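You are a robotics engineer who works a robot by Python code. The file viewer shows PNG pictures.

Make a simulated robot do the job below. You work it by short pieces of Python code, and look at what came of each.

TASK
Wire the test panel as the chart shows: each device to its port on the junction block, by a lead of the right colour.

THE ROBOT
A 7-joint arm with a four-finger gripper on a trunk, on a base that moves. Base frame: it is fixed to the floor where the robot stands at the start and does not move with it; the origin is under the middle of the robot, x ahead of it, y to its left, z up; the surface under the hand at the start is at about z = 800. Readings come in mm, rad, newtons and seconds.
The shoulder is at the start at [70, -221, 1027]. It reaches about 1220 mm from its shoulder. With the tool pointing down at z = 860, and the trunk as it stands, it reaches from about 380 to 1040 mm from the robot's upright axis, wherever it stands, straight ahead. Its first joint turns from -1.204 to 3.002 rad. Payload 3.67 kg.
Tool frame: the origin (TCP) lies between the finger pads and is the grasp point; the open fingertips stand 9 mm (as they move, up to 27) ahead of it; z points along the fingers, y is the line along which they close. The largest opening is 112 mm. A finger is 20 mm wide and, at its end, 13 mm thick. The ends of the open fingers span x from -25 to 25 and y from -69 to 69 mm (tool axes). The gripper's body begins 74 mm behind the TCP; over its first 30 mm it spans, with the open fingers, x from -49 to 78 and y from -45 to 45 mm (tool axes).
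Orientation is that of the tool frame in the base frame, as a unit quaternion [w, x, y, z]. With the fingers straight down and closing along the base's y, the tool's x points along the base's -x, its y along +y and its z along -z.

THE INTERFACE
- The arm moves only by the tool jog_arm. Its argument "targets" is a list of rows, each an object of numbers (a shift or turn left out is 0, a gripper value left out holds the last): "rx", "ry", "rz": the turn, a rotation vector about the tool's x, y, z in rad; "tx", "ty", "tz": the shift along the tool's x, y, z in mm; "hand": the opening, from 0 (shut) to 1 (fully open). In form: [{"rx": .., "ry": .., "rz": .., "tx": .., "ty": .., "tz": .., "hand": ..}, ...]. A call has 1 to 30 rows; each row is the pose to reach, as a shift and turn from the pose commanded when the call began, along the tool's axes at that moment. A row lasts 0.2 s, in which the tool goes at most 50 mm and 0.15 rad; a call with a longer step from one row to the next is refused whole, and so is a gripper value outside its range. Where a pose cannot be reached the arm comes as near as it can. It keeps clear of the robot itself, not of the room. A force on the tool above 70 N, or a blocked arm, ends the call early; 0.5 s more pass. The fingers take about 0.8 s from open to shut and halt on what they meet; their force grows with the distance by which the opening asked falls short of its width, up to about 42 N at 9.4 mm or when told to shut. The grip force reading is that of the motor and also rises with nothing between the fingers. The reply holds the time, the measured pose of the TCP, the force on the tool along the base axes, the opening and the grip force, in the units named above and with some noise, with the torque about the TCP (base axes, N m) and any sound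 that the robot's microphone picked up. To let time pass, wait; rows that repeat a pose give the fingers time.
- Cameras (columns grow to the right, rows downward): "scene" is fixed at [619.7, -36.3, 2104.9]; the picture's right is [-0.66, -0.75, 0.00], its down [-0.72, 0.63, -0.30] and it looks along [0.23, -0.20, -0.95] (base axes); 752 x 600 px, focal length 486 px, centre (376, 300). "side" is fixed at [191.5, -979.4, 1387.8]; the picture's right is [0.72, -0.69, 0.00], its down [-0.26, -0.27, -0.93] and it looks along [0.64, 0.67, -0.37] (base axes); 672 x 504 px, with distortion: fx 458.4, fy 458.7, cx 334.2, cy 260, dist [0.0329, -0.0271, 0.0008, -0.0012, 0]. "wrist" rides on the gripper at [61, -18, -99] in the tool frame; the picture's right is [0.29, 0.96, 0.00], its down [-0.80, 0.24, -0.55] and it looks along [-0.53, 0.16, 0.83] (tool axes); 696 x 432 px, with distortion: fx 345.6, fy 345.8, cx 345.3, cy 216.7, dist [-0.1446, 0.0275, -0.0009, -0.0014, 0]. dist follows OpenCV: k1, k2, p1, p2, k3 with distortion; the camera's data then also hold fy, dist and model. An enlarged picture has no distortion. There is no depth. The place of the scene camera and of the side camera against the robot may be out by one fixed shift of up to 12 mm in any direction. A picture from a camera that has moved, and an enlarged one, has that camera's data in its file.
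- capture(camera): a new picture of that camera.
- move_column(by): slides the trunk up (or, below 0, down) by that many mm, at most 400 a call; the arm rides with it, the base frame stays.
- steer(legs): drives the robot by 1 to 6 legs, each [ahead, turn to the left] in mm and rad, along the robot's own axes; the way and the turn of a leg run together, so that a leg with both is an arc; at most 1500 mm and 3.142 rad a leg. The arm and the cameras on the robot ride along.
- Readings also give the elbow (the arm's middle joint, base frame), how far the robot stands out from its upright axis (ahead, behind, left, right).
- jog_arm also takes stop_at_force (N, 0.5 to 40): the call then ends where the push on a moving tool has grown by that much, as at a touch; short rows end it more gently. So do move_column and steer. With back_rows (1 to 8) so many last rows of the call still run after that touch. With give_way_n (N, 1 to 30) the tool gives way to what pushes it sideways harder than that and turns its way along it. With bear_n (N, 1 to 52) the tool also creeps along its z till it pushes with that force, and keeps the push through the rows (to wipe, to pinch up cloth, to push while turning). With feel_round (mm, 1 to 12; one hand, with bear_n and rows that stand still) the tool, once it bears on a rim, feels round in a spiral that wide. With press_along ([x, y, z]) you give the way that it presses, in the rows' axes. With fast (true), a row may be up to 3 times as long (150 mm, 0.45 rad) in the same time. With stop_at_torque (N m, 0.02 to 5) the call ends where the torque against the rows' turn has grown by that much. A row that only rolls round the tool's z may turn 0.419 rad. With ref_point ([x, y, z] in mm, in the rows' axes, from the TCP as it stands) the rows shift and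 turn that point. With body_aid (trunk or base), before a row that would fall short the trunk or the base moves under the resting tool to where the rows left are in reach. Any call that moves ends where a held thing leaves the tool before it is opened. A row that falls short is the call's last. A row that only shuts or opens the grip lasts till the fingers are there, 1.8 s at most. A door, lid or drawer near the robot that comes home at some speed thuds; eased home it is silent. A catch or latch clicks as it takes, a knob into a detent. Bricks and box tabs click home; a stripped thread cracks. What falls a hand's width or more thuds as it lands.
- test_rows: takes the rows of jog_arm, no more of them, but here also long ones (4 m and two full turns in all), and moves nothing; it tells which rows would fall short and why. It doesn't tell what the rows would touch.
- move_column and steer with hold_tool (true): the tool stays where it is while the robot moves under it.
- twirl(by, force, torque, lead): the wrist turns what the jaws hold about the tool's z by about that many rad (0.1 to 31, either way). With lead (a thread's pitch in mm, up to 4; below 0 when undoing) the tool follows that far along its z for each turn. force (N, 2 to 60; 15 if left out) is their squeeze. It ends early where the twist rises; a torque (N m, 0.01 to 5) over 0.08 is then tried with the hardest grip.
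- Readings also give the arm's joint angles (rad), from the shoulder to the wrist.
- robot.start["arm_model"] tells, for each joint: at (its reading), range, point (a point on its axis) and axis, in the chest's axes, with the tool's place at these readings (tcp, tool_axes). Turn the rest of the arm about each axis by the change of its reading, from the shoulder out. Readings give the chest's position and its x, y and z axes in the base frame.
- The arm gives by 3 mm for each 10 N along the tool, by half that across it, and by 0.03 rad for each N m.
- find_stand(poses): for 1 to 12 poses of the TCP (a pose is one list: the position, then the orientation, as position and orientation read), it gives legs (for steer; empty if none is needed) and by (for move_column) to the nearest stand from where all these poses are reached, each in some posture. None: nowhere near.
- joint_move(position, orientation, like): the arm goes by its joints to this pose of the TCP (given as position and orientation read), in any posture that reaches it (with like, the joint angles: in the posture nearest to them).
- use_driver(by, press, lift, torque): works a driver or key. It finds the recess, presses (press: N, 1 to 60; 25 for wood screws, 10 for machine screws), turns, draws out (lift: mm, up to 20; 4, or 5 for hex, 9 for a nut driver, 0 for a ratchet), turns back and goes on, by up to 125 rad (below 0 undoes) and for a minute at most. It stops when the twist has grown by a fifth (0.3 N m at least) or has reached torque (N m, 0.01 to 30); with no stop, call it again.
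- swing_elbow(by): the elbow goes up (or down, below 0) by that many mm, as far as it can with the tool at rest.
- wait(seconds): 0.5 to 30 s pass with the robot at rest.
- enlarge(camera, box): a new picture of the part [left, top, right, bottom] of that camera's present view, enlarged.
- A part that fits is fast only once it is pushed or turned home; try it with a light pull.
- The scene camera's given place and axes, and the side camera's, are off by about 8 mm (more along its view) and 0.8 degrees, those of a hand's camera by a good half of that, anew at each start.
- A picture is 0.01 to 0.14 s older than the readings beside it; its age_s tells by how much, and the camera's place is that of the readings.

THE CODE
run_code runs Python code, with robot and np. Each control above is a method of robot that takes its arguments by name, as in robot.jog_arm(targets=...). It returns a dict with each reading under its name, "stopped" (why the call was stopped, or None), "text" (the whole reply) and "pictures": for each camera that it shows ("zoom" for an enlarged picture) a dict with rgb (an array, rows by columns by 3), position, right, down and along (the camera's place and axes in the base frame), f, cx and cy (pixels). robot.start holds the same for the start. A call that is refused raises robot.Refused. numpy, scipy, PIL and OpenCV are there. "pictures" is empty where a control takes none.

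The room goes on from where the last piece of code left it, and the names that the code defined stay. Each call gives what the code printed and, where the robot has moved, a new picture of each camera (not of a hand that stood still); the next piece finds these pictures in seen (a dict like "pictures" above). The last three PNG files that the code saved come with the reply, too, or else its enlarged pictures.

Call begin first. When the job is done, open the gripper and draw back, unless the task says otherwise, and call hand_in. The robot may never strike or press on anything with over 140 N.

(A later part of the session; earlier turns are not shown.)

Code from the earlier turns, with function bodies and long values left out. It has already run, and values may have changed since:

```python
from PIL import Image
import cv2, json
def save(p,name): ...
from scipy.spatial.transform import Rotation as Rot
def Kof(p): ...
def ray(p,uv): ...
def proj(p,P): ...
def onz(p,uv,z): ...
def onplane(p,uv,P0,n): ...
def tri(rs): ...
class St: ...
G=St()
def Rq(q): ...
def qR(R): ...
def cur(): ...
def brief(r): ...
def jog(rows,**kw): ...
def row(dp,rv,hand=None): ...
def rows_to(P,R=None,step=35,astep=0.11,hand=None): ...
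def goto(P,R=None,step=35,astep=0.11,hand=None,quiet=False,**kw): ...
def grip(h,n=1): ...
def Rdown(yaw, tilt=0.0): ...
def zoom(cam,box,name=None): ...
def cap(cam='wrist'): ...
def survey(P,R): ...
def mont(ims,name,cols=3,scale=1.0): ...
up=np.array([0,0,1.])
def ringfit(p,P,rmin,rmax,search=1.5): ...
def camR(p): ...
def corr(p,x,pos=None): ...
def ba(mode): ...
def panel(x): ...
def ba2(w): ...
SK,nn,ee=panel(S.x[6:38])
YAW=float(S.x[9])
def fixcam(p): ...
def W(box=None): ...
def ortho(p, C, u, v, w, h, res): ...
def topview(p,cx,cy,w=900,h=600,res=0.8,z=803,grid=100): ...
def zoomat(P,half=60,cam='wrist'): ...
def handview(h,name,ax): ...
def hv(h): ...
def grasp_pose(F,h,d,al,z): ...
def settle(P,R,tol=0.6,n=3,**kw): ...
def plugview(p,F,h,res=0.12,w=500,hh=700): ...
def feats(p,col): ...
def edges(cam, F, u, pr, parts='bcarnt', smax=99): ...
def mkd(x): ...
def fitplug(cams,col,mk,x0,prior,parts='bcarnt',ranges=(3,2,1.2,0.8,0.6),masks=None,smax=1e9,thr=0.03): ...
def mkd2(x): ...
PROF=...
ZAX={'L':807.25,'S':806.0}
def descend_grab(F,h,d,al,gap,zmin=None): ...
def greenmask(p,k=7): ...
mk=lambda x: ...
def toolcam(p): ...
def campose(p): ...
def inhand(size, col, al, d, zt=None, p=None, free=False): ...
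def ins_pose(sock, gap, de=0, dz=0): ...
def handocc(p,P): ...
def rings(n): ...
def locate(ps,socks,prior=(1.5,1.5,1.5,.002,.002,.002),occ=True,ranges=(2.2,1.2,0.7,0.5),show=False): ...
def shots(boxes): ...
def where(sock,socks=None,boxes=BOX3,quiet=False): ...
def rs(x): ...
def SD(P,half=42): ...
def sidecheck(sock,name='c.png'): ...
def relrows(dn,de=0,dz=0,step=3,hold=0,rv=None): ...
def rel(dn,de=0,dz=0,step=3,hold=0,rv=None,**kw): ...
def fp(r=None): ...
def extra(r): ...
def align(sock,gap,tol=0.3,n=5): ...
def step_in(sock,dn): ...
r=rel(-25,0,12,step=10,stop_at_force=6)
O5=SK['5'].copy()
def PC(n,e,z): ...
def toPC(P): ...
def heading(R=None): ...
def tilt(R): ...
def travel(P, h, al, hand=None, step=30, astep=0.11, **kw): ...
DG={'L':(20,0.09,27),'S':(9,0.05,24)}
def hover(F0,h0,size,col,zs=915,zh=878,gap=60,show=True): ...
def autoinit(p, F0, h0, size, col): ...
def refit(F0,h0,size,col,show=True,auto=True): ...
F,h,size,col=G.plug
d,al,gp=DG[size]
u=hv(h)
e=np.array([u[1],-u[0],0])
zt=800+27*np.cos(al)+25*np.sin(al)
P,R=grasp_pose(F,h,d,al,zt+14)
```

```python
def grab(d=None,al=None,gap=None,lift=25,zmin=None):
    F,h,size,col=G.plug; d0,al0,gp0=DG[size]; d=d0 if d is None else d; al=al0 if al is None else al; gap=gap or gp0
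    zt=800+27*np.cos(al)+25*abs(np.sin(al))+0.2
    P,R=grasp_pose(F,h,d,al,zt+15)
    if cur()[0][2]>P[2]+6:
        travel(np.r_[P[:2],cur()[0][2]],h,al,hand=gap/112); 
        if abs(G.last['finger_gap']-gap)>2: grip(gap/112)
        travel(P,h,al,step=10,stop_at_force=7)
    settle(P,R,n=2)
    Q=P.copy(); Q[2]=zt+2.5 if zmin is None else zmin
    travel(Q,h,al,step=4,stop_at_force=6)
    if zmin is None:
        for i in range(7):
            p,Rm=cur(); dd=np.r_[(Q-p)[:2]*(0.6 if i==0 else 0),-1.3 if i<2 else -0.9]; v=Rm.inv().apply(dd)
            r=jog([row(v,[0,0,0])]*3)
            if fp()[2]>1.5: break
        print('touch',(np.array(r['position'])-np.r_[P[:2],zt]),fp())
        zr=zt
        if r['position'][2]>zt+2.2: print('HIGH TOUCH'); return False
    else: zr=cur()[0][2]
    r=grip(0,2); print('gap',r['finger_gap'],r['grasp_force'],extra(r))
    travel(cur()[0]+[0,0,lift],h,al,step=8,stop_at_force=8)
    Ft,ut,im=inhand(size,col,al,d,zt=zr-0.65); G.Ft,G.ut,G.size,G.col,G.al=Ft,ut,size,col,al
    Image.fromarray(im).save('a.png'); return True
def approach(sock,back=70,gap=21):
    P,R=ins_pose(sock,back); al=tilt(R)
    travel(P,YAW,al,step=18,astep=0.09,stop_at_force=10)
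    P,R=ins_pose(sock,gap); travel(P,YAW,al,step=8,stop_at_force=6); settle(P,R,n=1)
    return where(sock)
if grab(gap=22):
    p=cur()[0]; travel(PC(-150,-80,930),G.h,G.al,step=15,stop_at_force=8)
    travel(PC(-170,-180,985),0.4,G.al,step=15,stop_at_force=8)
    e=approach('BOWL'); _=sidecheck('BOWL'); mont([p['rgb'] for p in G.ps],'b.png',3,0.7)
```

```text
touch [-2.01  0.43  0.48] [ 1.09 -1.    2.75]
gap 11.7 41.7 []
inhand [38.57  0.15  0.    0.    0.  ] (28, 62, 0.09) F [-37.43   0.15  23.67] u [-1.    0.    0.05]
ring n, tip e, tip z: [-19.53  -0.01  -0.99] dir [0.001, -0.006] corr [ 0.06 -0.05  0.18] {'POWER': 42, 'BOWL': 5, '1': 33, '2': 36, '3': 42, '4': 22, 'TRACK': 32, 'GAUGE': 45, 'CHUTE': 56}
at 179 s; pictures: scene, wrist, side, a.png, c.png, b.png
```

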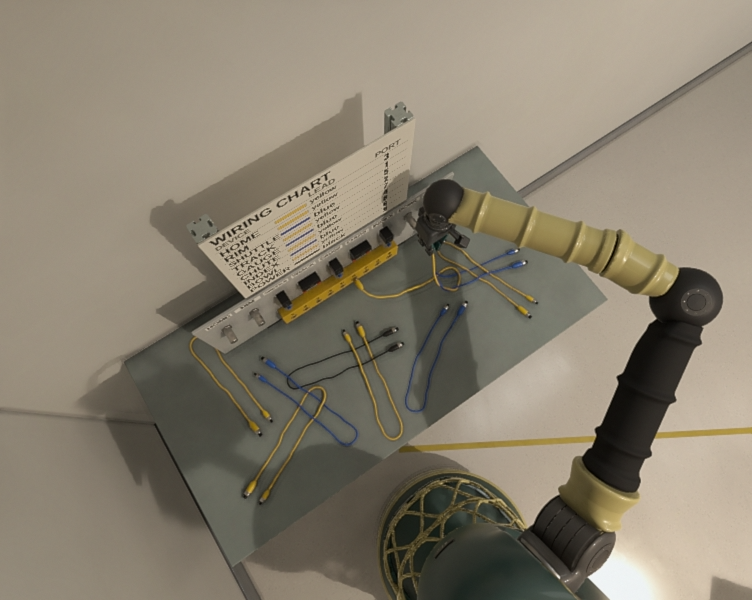

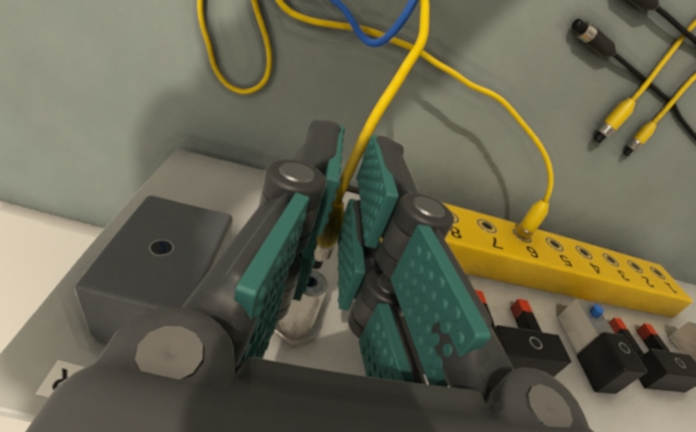

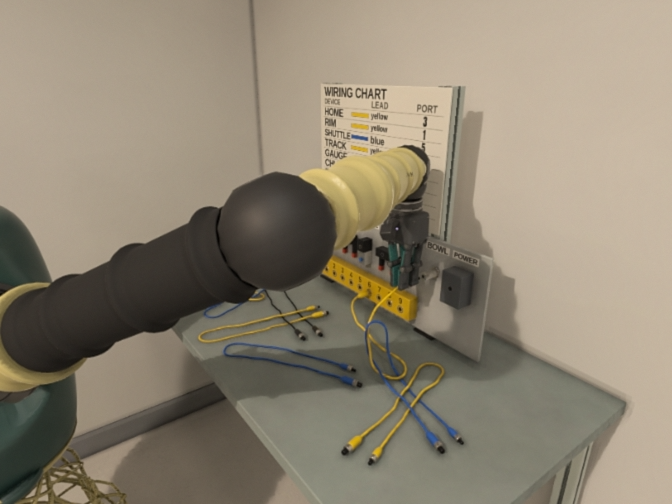

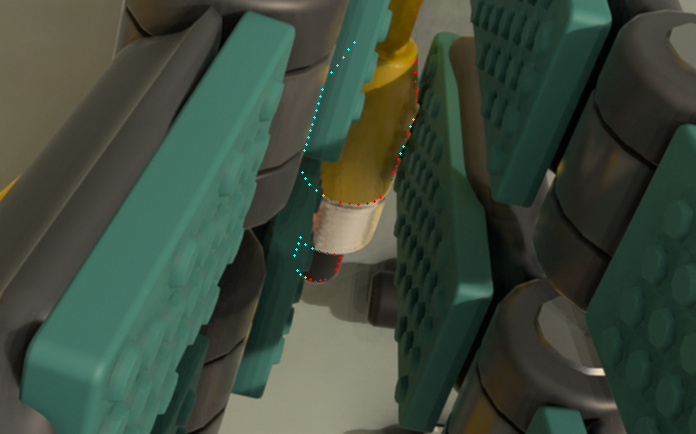

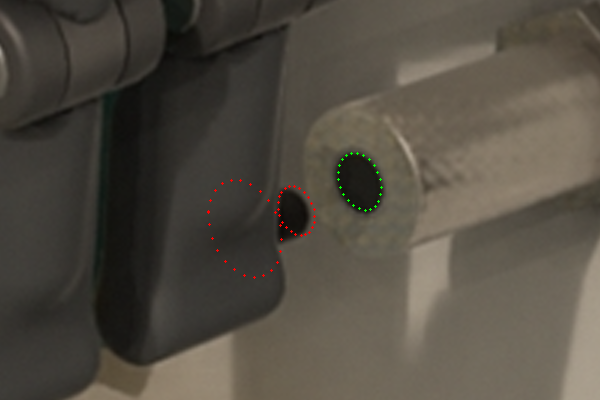

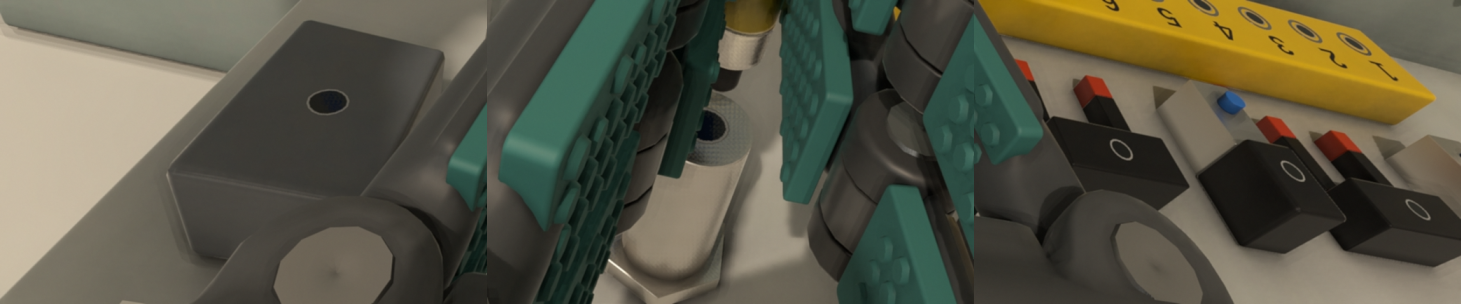

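```python
def align(sock,gap,tol=0.3,n=6,off=(0,0)):
    for i in range(n):
        e=where(sock,quiet=True)-np.r_[0,off]
        if abs(e[1])<tol and abs(e[2])<tol and abs(e[0]+gap)<1.0: break
        r=rel(-gap-e[0] if abs(e[0]+gap)>0.7 else 0,-e[1]*0.85,-e[2]*0.85,step=3,hold=1,stop_at_force=6)
        if r['stopped']: brief(r); break
    print('aligned',e); return e
def push(sock,fmax=22,off=(0,0)):
    e=where(sock,quiet=True); f=np.zeros(3); log=[]
    for i in range(18):
        free=f[0]>-1.5 and e[0]<-8
        de=-(e[1]-off[0])*0.6 if free else np.clip(f[1]*0.12,-.5,.5); dz=-(e[2]-off[1])*0.6 if free else np.clip(f[2]*0.25,-.8,.8)
        r=rel(1.4,de,dz,step=1.0,hold=2); f=fp(); e=where(sock,quiet=True); ex=extra(r)
        log.append('F %s e %s %s'%(f.round(1),e.round(1),ex or ''))
        if any('snap' in l or 'click' in l for l in ex): print('\n'.join(log[1::2]+log[-1:])); return True
        if f[0]<-fmax or (f[0]<-9 and e[0]<-7.3) or e[0]>3.5 or ex: break
    print('\n'.join(log)); print('NOT HOME'); return False
def pulltest(sock):
    e0=where(sock,quiet=True)
    for i in range(10):
        f=fp(); r=rel(-np.clip((4.2-f[0])*0.22,0.5,2),np.clip(f[1]*0.1,-.5,.5),np.clip(f[2]*0.2,-.6,.6),step=1,hold=2)
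        if fp()[0]>3.0: break
    e=where(sock,quiet=True); print('pull',fp(),'moved',round(e[0]-e0[0],2),'ring',round(e[0],2),extra(r))
    ok=fp()[0]>3 and e[0]>-1.5
    rel(fp()[0]*0.22,step=1,hold=1); return ok
def release(gap=None):
    grip((gap or DG[G.size][2]-3)/112)
    r=rel(-3,0,16,step=6,stop_at_force=6)
    if r['stopped']: brief(r); return
    r=rel(-35,0,16,step=10,stop_at_force=6)
    if r['stopped']: brief(r)
def insert(sock,off=(0,0),gap=None):
    align(sock,11.3,off=off)
    if push(sock,off=off) and pulltest(sock):
        release(gap); save(SD(SK[sock]-nn*20,45),'c.png'); G.done.append(sock); return True
    sidecheck(sock); save(G.ps[1],'b.png'); return False
G.done=['6']
print(insert('BOWL'))
```

```text
aligned [-11.26  -0.32   1.12]
F [ 0.1 -0.4 -0.4] e [-8.5 -0.1 -0.2] 
F [-3.4  1.4 -0.5] e [-6.2 -0.1 -0.2] 
F [-7.4 -1.   0.8] e [-4.8 -0.1 -0.2] 
F [-11.6  -2.3   1. ] e [-3.5 -0.1 -0.2] 
F [-9.2 -1.9 -0.9] e [-0.7 -0.1 -0.2] ['heard: snap']
pull [ 6.14  0.9  -1.57] moved -0.05 ring -0.77 []
True
at 198 s; pictures: scene, wrist, side, c.png
```

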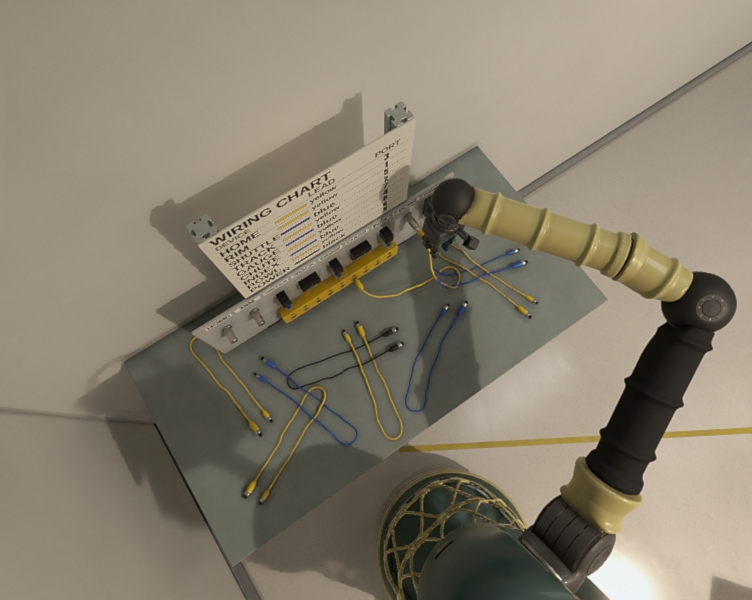

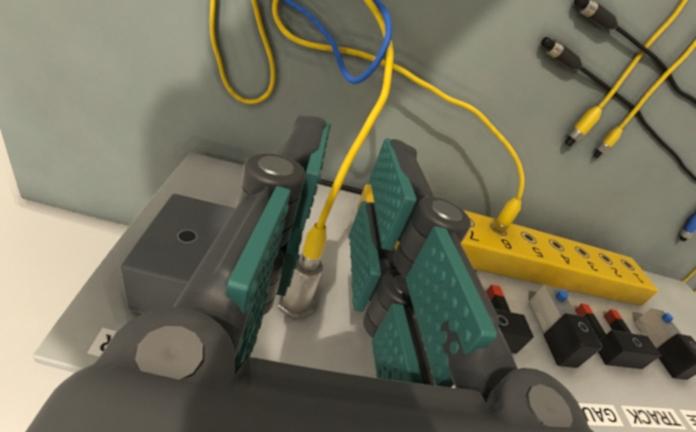

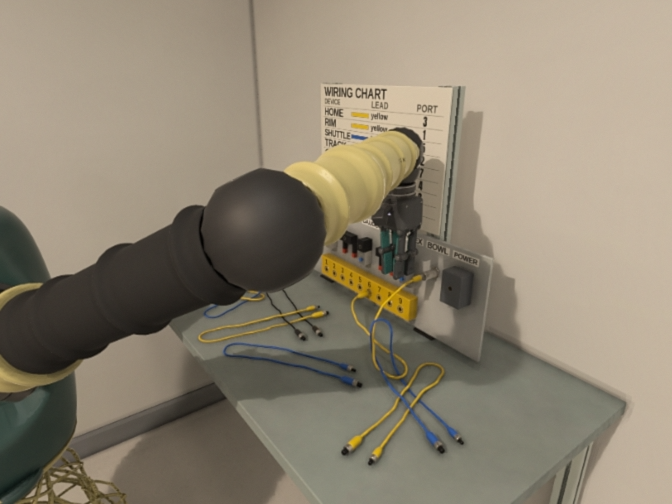

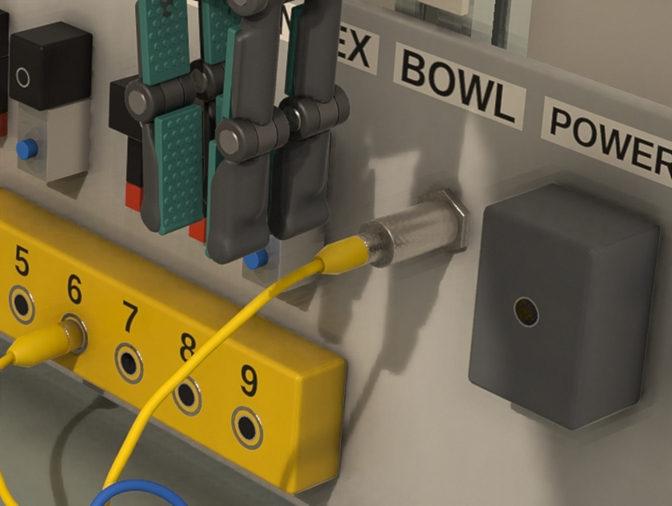

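```python
travel(PC(-170,-190,1040),YAW,0.05,step=20,stop_at_force=8)
travel(PC(-150,0,1000),YAW,0.09,hand=60/112)
hover(np.array([902,-202]),-0.26,'L','y')
```

```text
plug [ 901.43 -201.85  807.25] heading -0.305 (50, 62, 0.109) J [2.351, 0.667, 0.754, 1.967, -1.185, -1.108, 1.241]
at 207 s; pictures: scene, wrist, side, a.png
```

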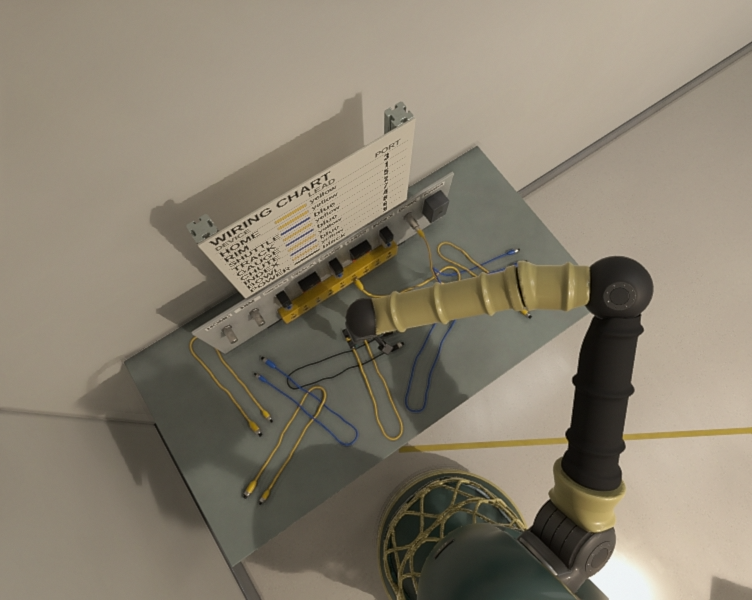

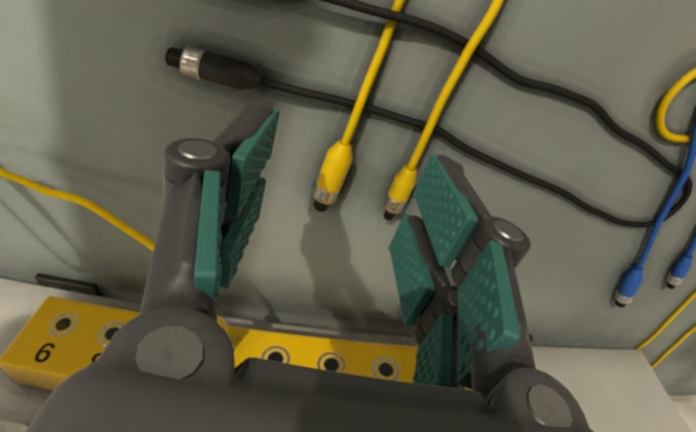

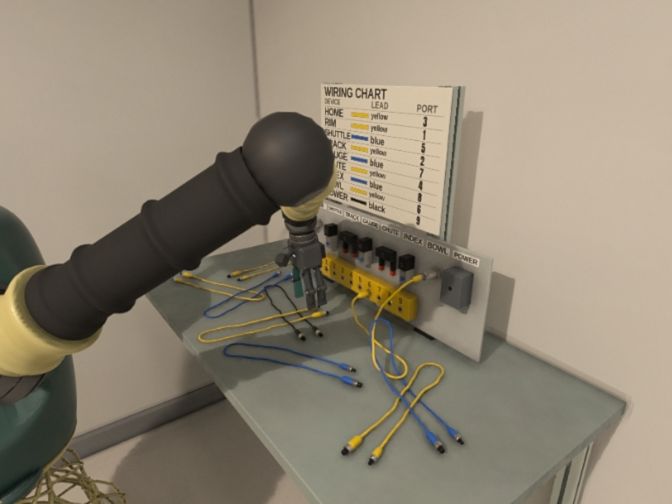

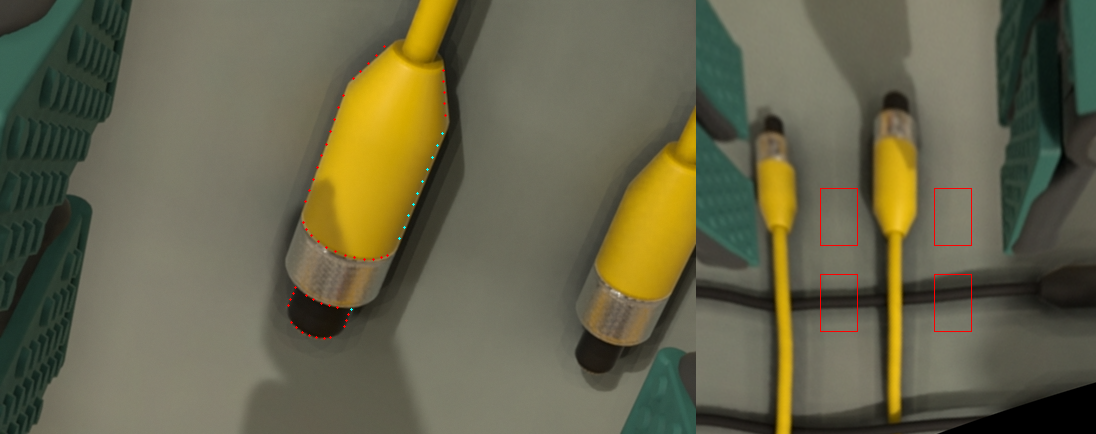

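```python
def grab(d=None,al=None,gap=None,lift=25,zmin=None,plough=0):
    F,h,size,col=G.plug; d0,al0,gp0=DG[size]; d=d0 if d is None else d; al=al0 if al is None else al; gap=gap or gp0
    zt=800+27*np.cos(al)+25*abs(np.sin(al))+0.2
    P0,R=grasp_pose(F,h,d,al,zt+15); P=P0+hv(h)*plough
    if cur()[0][2]>P[2]+6:
        travel(np.r_[P[:2],cur()[0][2]],h,al,hand=gap/112); 
        if abs(G.last['finger_gap']-gap)>2: grip(gap/112)
        travel(P,h,al,step=10,stop_at_force=7)
    settle(P,R,n=2)
    Q=P.copy(); Q[2]=zt+2.5 if zmin is None else zmin
    travel(Q,h,al,step=4,stop_at_force=6)
    def touch(Q):
        for i in range(7):
            p,Rm=cur(); dd=np.r_[(Q-p)[:2]*(0.6 if i==0 else 0),-1.3 if i<2 else -0.9]; v=Rm.inv().apply(dd)
            r=jog([row(v,[0,0,0])]*3)
            if fp()[2]>1.5: break
        print('touch',(np.array(r['position'])-np.r_[Q[:2],zt]),fp())
        return r['position'][2]<zt+2.2
    if zmin is None:
        if not touch(Q): print('HIGH TOUCH'); return False
        if plough:
            Rm=cur()[1]; n=int(abs(plough)/2)+3; ex=np.sign(plough)*4
            jog([row(Rm.inv().apply(-hv(h)*(plough+ex)*(i+1)/n+up*0.8),[0,0,0]) for i in range(n)],stop_at_force=8)
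            Q=np.r_[P0[:2],zt+1.5]; travel(Q,h,al,step=2); settle(Q,R,n=1)
            if not touch(Q): print('HIGH TOUCH'); return False
        zr=zt
    else: zr=cur()[0][2]
    r=grip(0,2); print('gap',r['finger_gap'],r['grasp_force'],extra(r))
    travel(cur()[0]+[0,0,lift],h,al,step=8,stop_at_force=8)
    Ft,ut,im=inhand(size,col,al,d,zt=zr-0.45); G.Ft,G.ut,G.size,G.col,G.al=Ft,ut,size,col,al
    Image.fromarray(im).save('a.png'); return True
if grab(plough=19):
    e=approach('1',gap=26); _=sidecheck('1'); save(SD(SK['SHUTTLE']-nn*20-up*30,50),'b.png')
```

```text
touch [1.43 1.63 0.16] [-0.32  0.12  1.71]
touch [ 0.56 -1.06 -0.34] [-0.27  0.74  2.48]
gap 14.0 41.6 []
inhand [43.93  0.26  0.01 -0.   -0.  ] (31, 62, 0.149) F [-41.8    0.26  25.5 ] u [-1.    0.01  0.09]
ring n, tip e, tip z: [-25.37  -0.28  -1.68] dir [0.007, -0.0] corr [-0.73  0.31  0.43] {'3': 54, '4': 41, '5': 35, '1': 22}
at 232 s; pictures: scene, wrist, side, a.png, c.png, b.png
```

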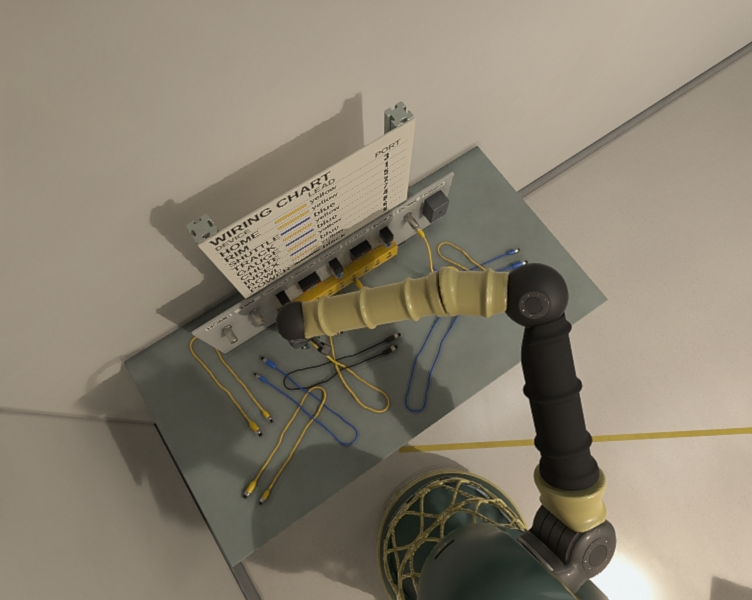

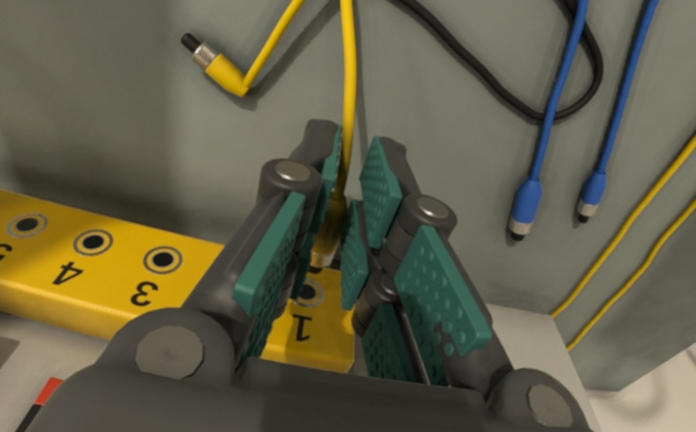

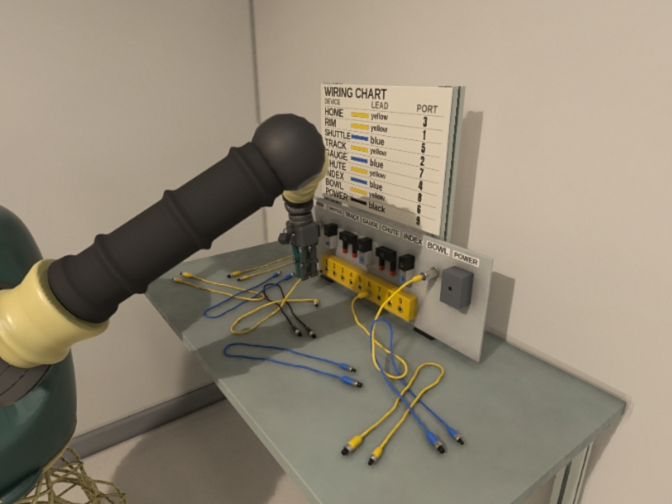

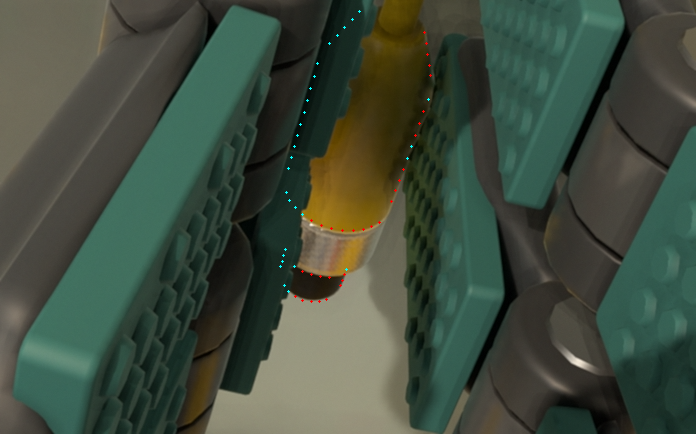

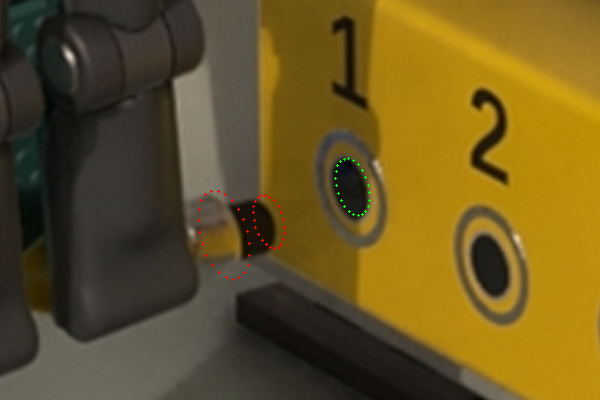

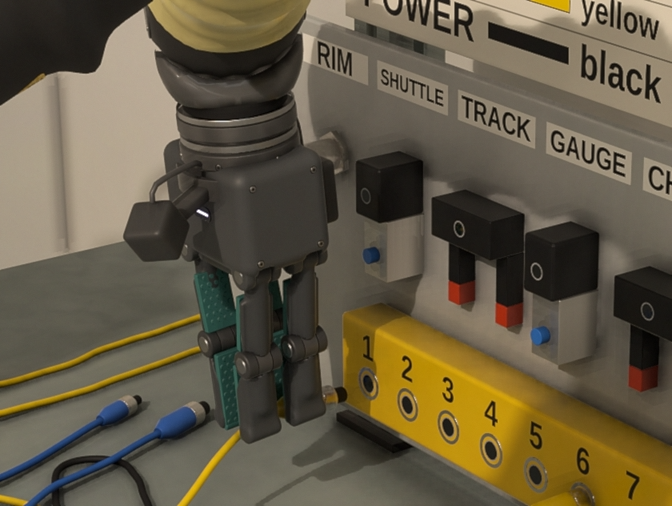

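```python
r=rel(0,0,0,rv=-ee*0.035,hold=1); e=where('1')
print(insert('1'))
```

```text
ring n, tip e, tip z: [-24.43  -0.58   1.16] dir [0.006, 0.032] corr [-1.04  0.62  0.67] {'3': 54, '4': 42, '5': 36, '1': 16}
aligned [-11.63  -0.07  -0.35]
F [-0.2  0.1  0. ] e [-9.2  0.6 -0.2] 
F [-2.4  0.3  0.6] e [-6.8 -0.2  0.4] 
F [-5.6  0.7 -0.2] e [-5.2 -0.2  0.6] 
F [-9.9 -0.7  0.6] e [-3.8 -0.   0.6] 
F [-8.8 -0.2  0. ] e [-0.3  0.   0.7] ['heard: snap']
F [-8.8 -0.2  0. ] e [-0.3  0.   0.7] ['heard: snap']
pull [ 4.1  -2.01  0.82] moved 0.08 ring -0.21 []
True
at 253 s; pictures: scene, wrist, side, c.png
```

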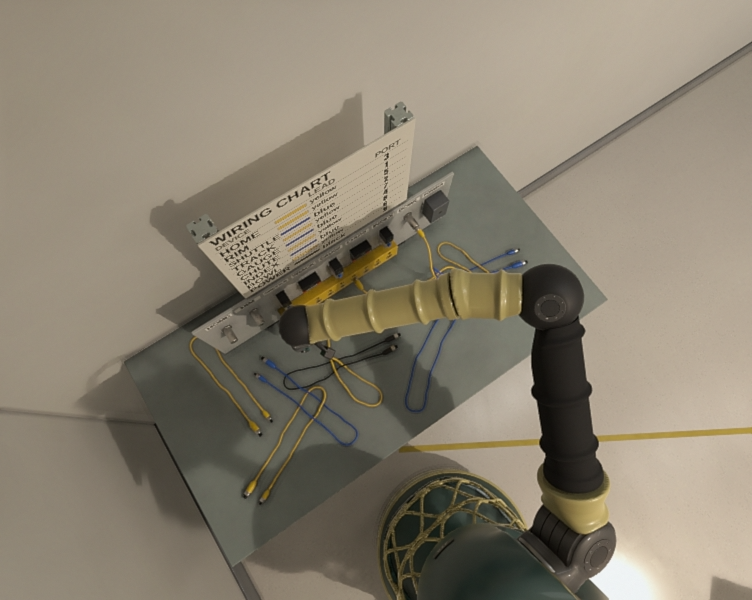

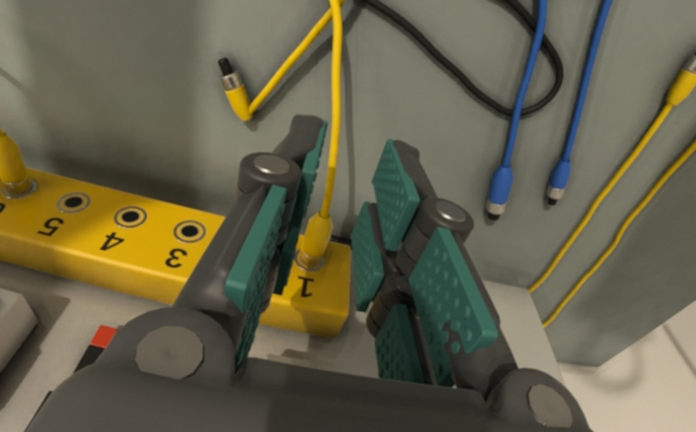

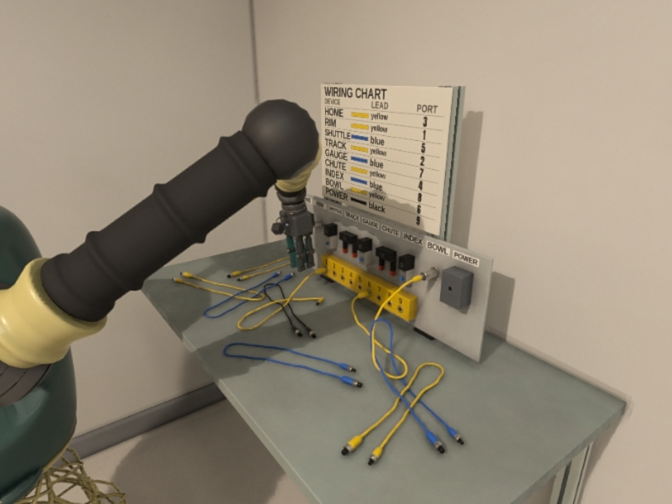

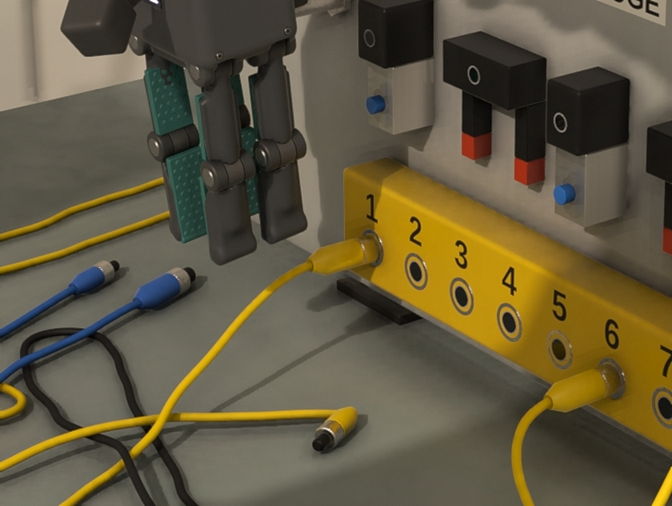

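```python
def overview(n=-200,e=0,z=1060,name='a.png',w=900,h=650,res=0.7,cn=-150):
    p=cur()[0]
    travel(PC(n,e,z),YAW,-0.25,hand=1.0)
    G.last=robot.wait(seconds=0.5)
    p=W(); C=PC(cn,e,803); Image.fromarray(topview(p,C[0],C[1],w,h,res,grid=50)).save(name); return p
travel(PC(-160,120,960),YAW,0.05)
p=overview(-190,90,1010,res=0.55)
```

```text
at 255 s; pictures: scene, wrist, side, a.png
```

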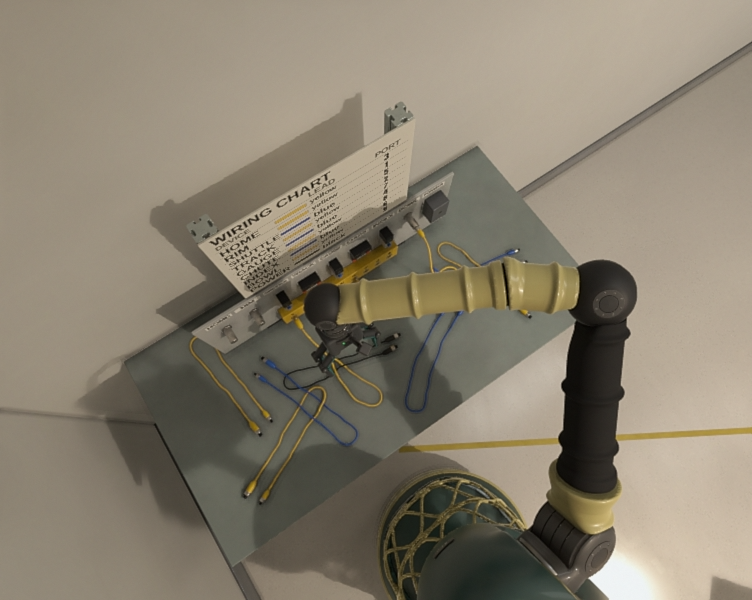

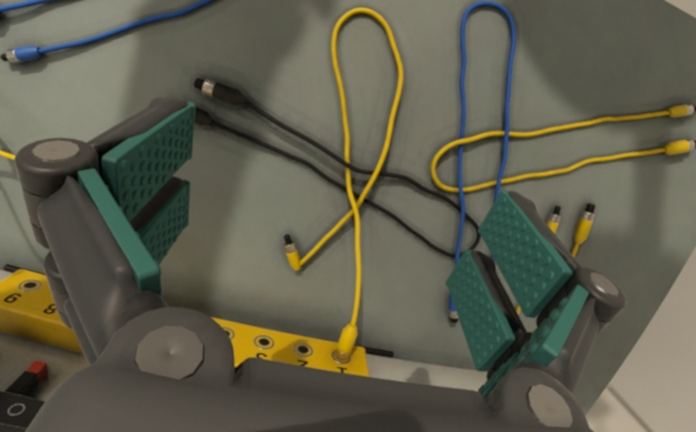

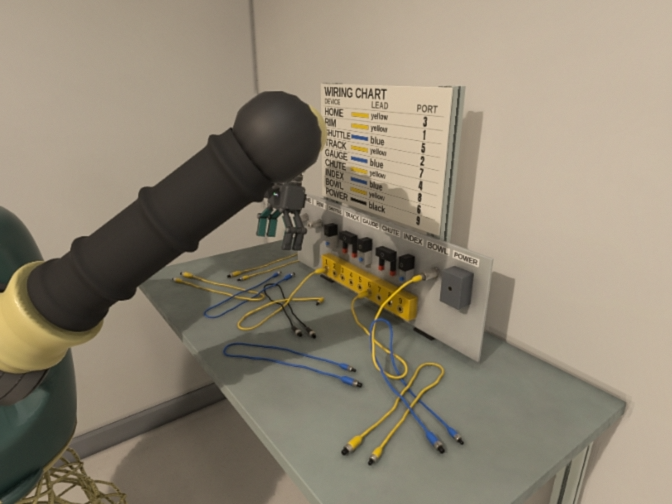

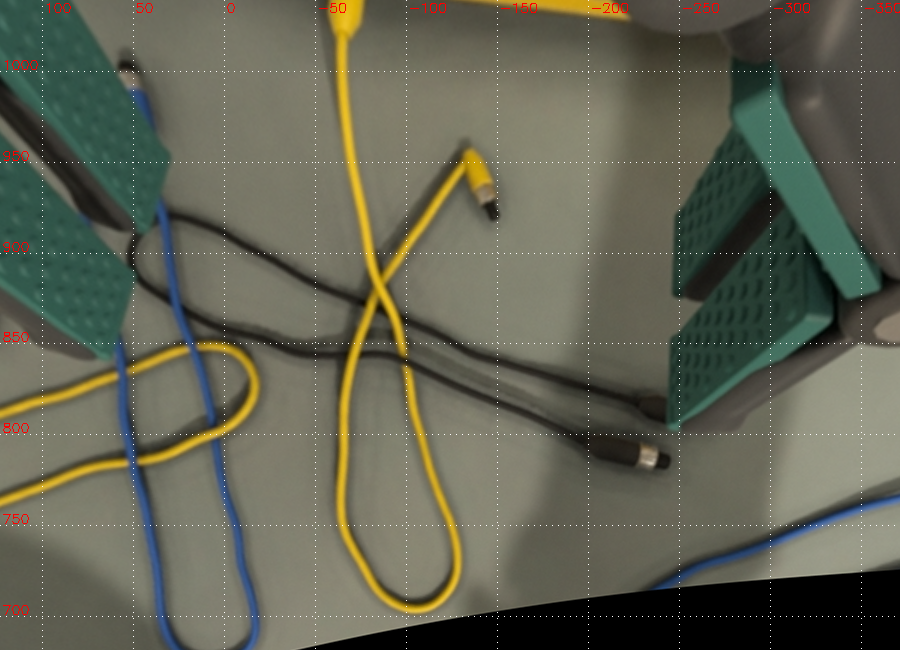

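```python
hh=np.radians(20)
travel([905,-152,930],hh,0.0,hand=50/112); travel([918,-147,880],hh,0.0,step=15)
G.last=robot.wait(seconds=0.5)
pz=zoomat([935,-140,807],55); ps=SD(np.array([935,-140,807.]),25)
mk=lambda x:(np.array(x[:3]),Rot.from_euler('yz',[-x[4],x[3]]).apply([1,0,0]),PROF['S'])
x,q,ims=fitplug([pz,ps],'y',mk,[926,-145,806,np.radians(-160),0],[5,5,2,.2,.2],parts='bcan',ranges=(5,4,3,2,1.2,.8,.6)); print(x,q)
mont(ims,'a.png',2); Image.fromarray(topview(W(),920,-135,600,500,0.3,z=807,grid=20)).save('b.png')
```

```text
[ 925.85 -144.41  805.38   -2.75   -0.02] (74, 100, 0.107)
at 259 s; pictures: scene, wrist, side, a.png, b.png
```

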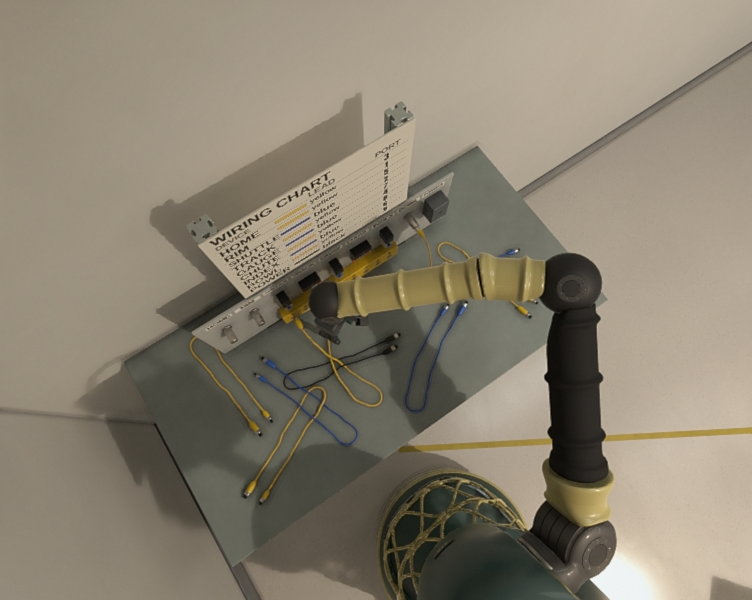

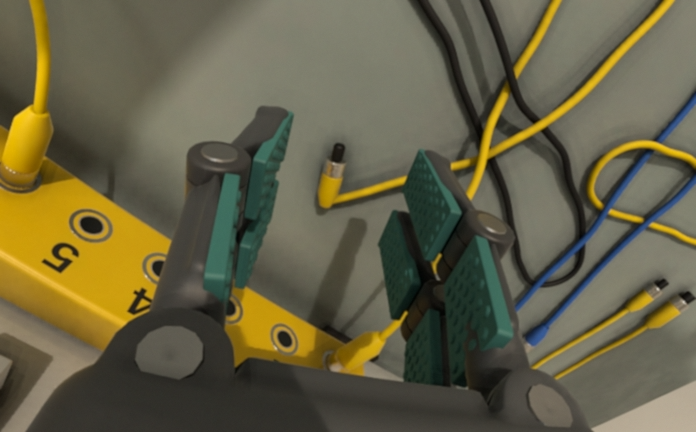

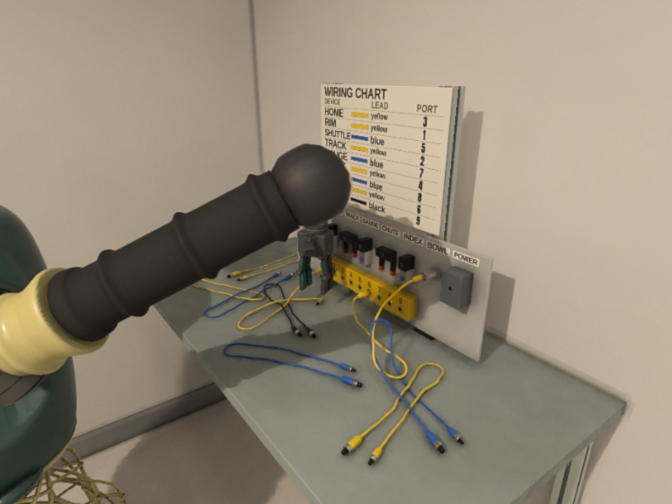

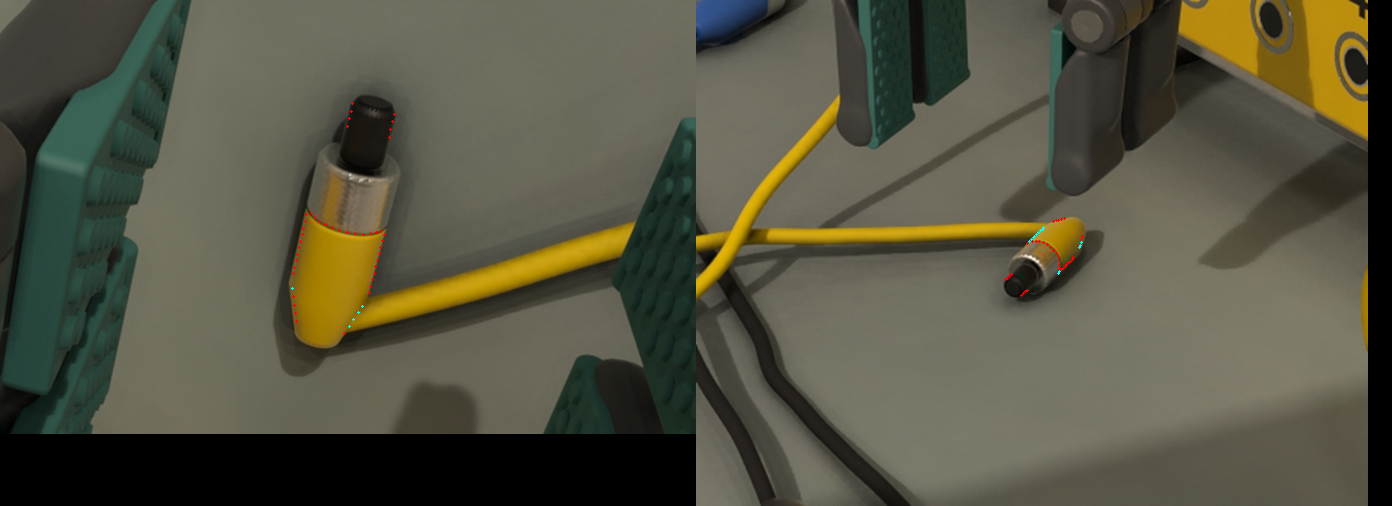

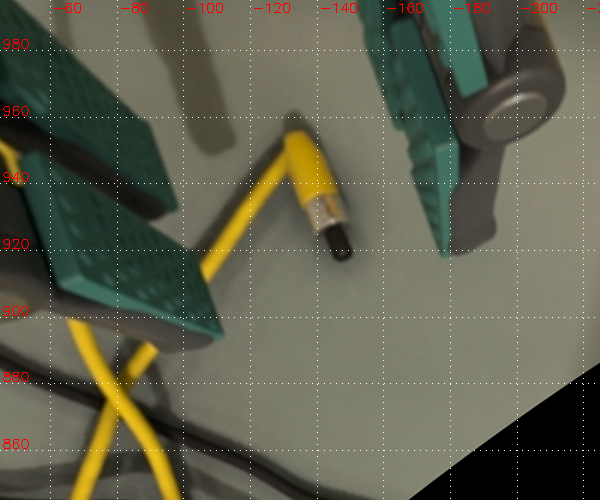

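```python
def pick_raw(P,h,al,gap,zt=None,close=0):
    zt=800+27*np.cos(al)+25*abs(np.sin(al))+0.2 if zt is None else zt
    travel(np.r_[P[:2],cur()[0][2]],h,al,hand=gap/112); grip(gap/112)
    Q=np.r_[P[:2],zt+15]; travel(Q,h,al,step=10,stop_at_force=7); settle(Q,Rdown(h,al),n=2)
    Q[2]=zt+1.3; travel(Q,h,al,step=4,stop_at_force=7)
    r=grip(close,2); print('pick',np.array(r['position'])-Q,fp(),'gap',r['finger_gap'],r['grasp_force'])
def put_raw(P,h,al,gap,z):
    travel(np.r_[P[:2],cur()[0][2]],h,al,step=10,astep=0.09,stop_at_force=8)
    travel(np.r_[P[:2],z],h,al,step=4,stop_at_force=8); grip(gap/112); print(fp())
    travel(np.r_[P[:2],880],h,al,step=12)
hh=x[3]+np.pi; P,_=grasp_pose(x[:3],hh,-9,0,0)
pick_raw(P,hh,0,20)
travel(cur()[0]+[0,0,12],hh,0,step=6)
h2=np.radians(105); P2,_=grasp_pose(np.array([911,-199,806]),h2,-9,0,0)
put_raw(P2,h2,0,24,828.8)
travel(np.r_[P2[:2],915],h2,0)
hover(np.array([911,-199]),np.radians(-75),'S','y')
```

```text
pick [-1.08 -0.24  0.6 ] [-0.09 -0.37  0.45] gap 11.1 41.7
[ 0.32 -0.12  0.81]
plug [ 911.2  -200.28  806.  ] heading -1.316 (58, 62, 0.12) J [2.36, 0.478, 0.651, 1.801, -0.963, -1.084, 2.143]
at 284 s; pictures: scene, wrist, side, a.png
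```

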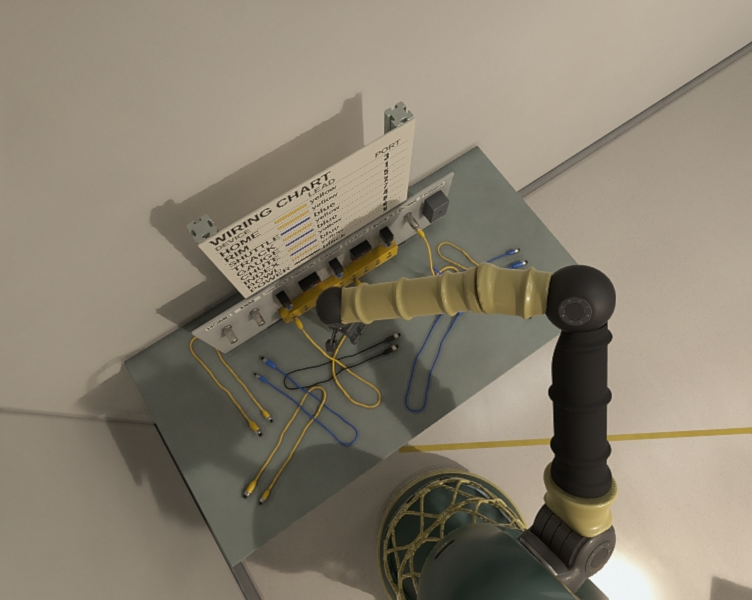

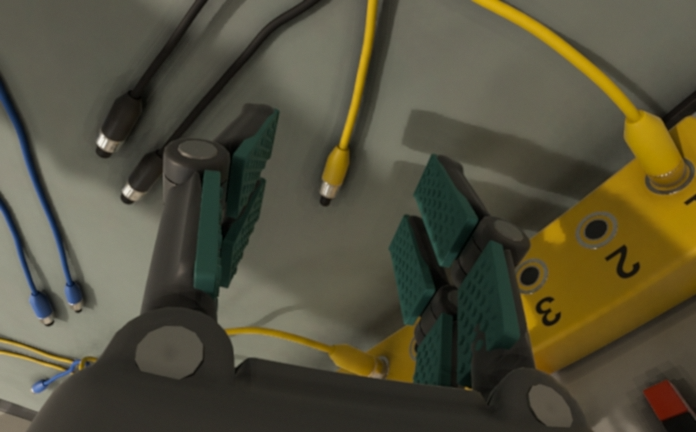

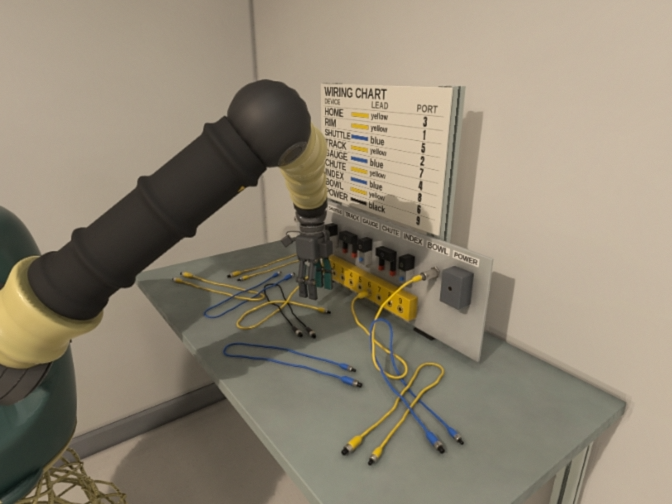

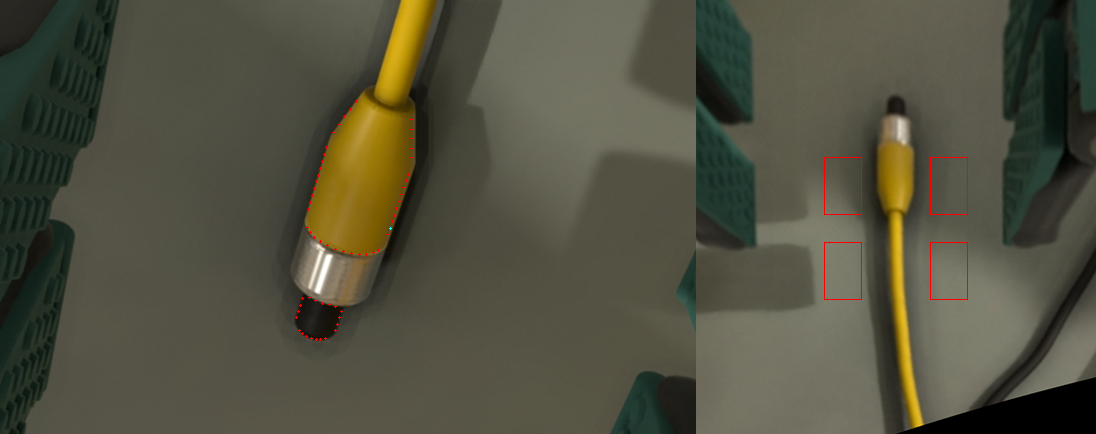

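```python
if grab():
    travel(PC(-150,110,900),-0.9,G.al,step=15,stop_at_force=8)
    travel(PC(-160,200,985),-0.3,G.al,step=15,stop_at_force=8)
    e=approach('RIM'); Image.fromarray(sidecheck('RIM',None)).save('b.png')
    if abs(e[1])<3 and abs(e[2])<3: print(insert('RIM'))
```

```text
touch [-0.65  0.35 -0.42] [-0.51  0.44  2.85]
gap 11.5 41.4 []
inhand [35.53  0.22  0.01  0.    0.  ] (31, 62, 0.118) F [-34.39   0.22  23.71] u [-1.    0.01  0.05]
ring n, tip e, tip z: [-21.64  -0.39   0.92] dir [0.011, -0.0] corr [-0.26  0.68  0.01] {'SHUTTLE': 53, 'TRACK': 46}
aligned [-11.57  -0.03   0.06]
F [-0.4 -0.1 -0.3] e [-9.   0.2  0.3] 
F [-2.4  2.  -1.2] e [-6.7  0.2 -0.1] 
F [-5.8  1.9 -0.4] e [-4.9  0.2 -0.4] 
F [-10.8   0.    0.8] e [-3.5  0.2 -0.3] 
F [-9.2 -0.2  0.3] e [-0.8  0.1 -0.6] 
F [-9.4 -0.2  0.8] e [ 0.8  0.1 -0.6] ['heard: snap']
pull [3.77 0.91 0.87] moved 0.08 ring 0.87 []
True
at 327 s; pictures: scene, wrist, side, a.png, b.png, c.png
```

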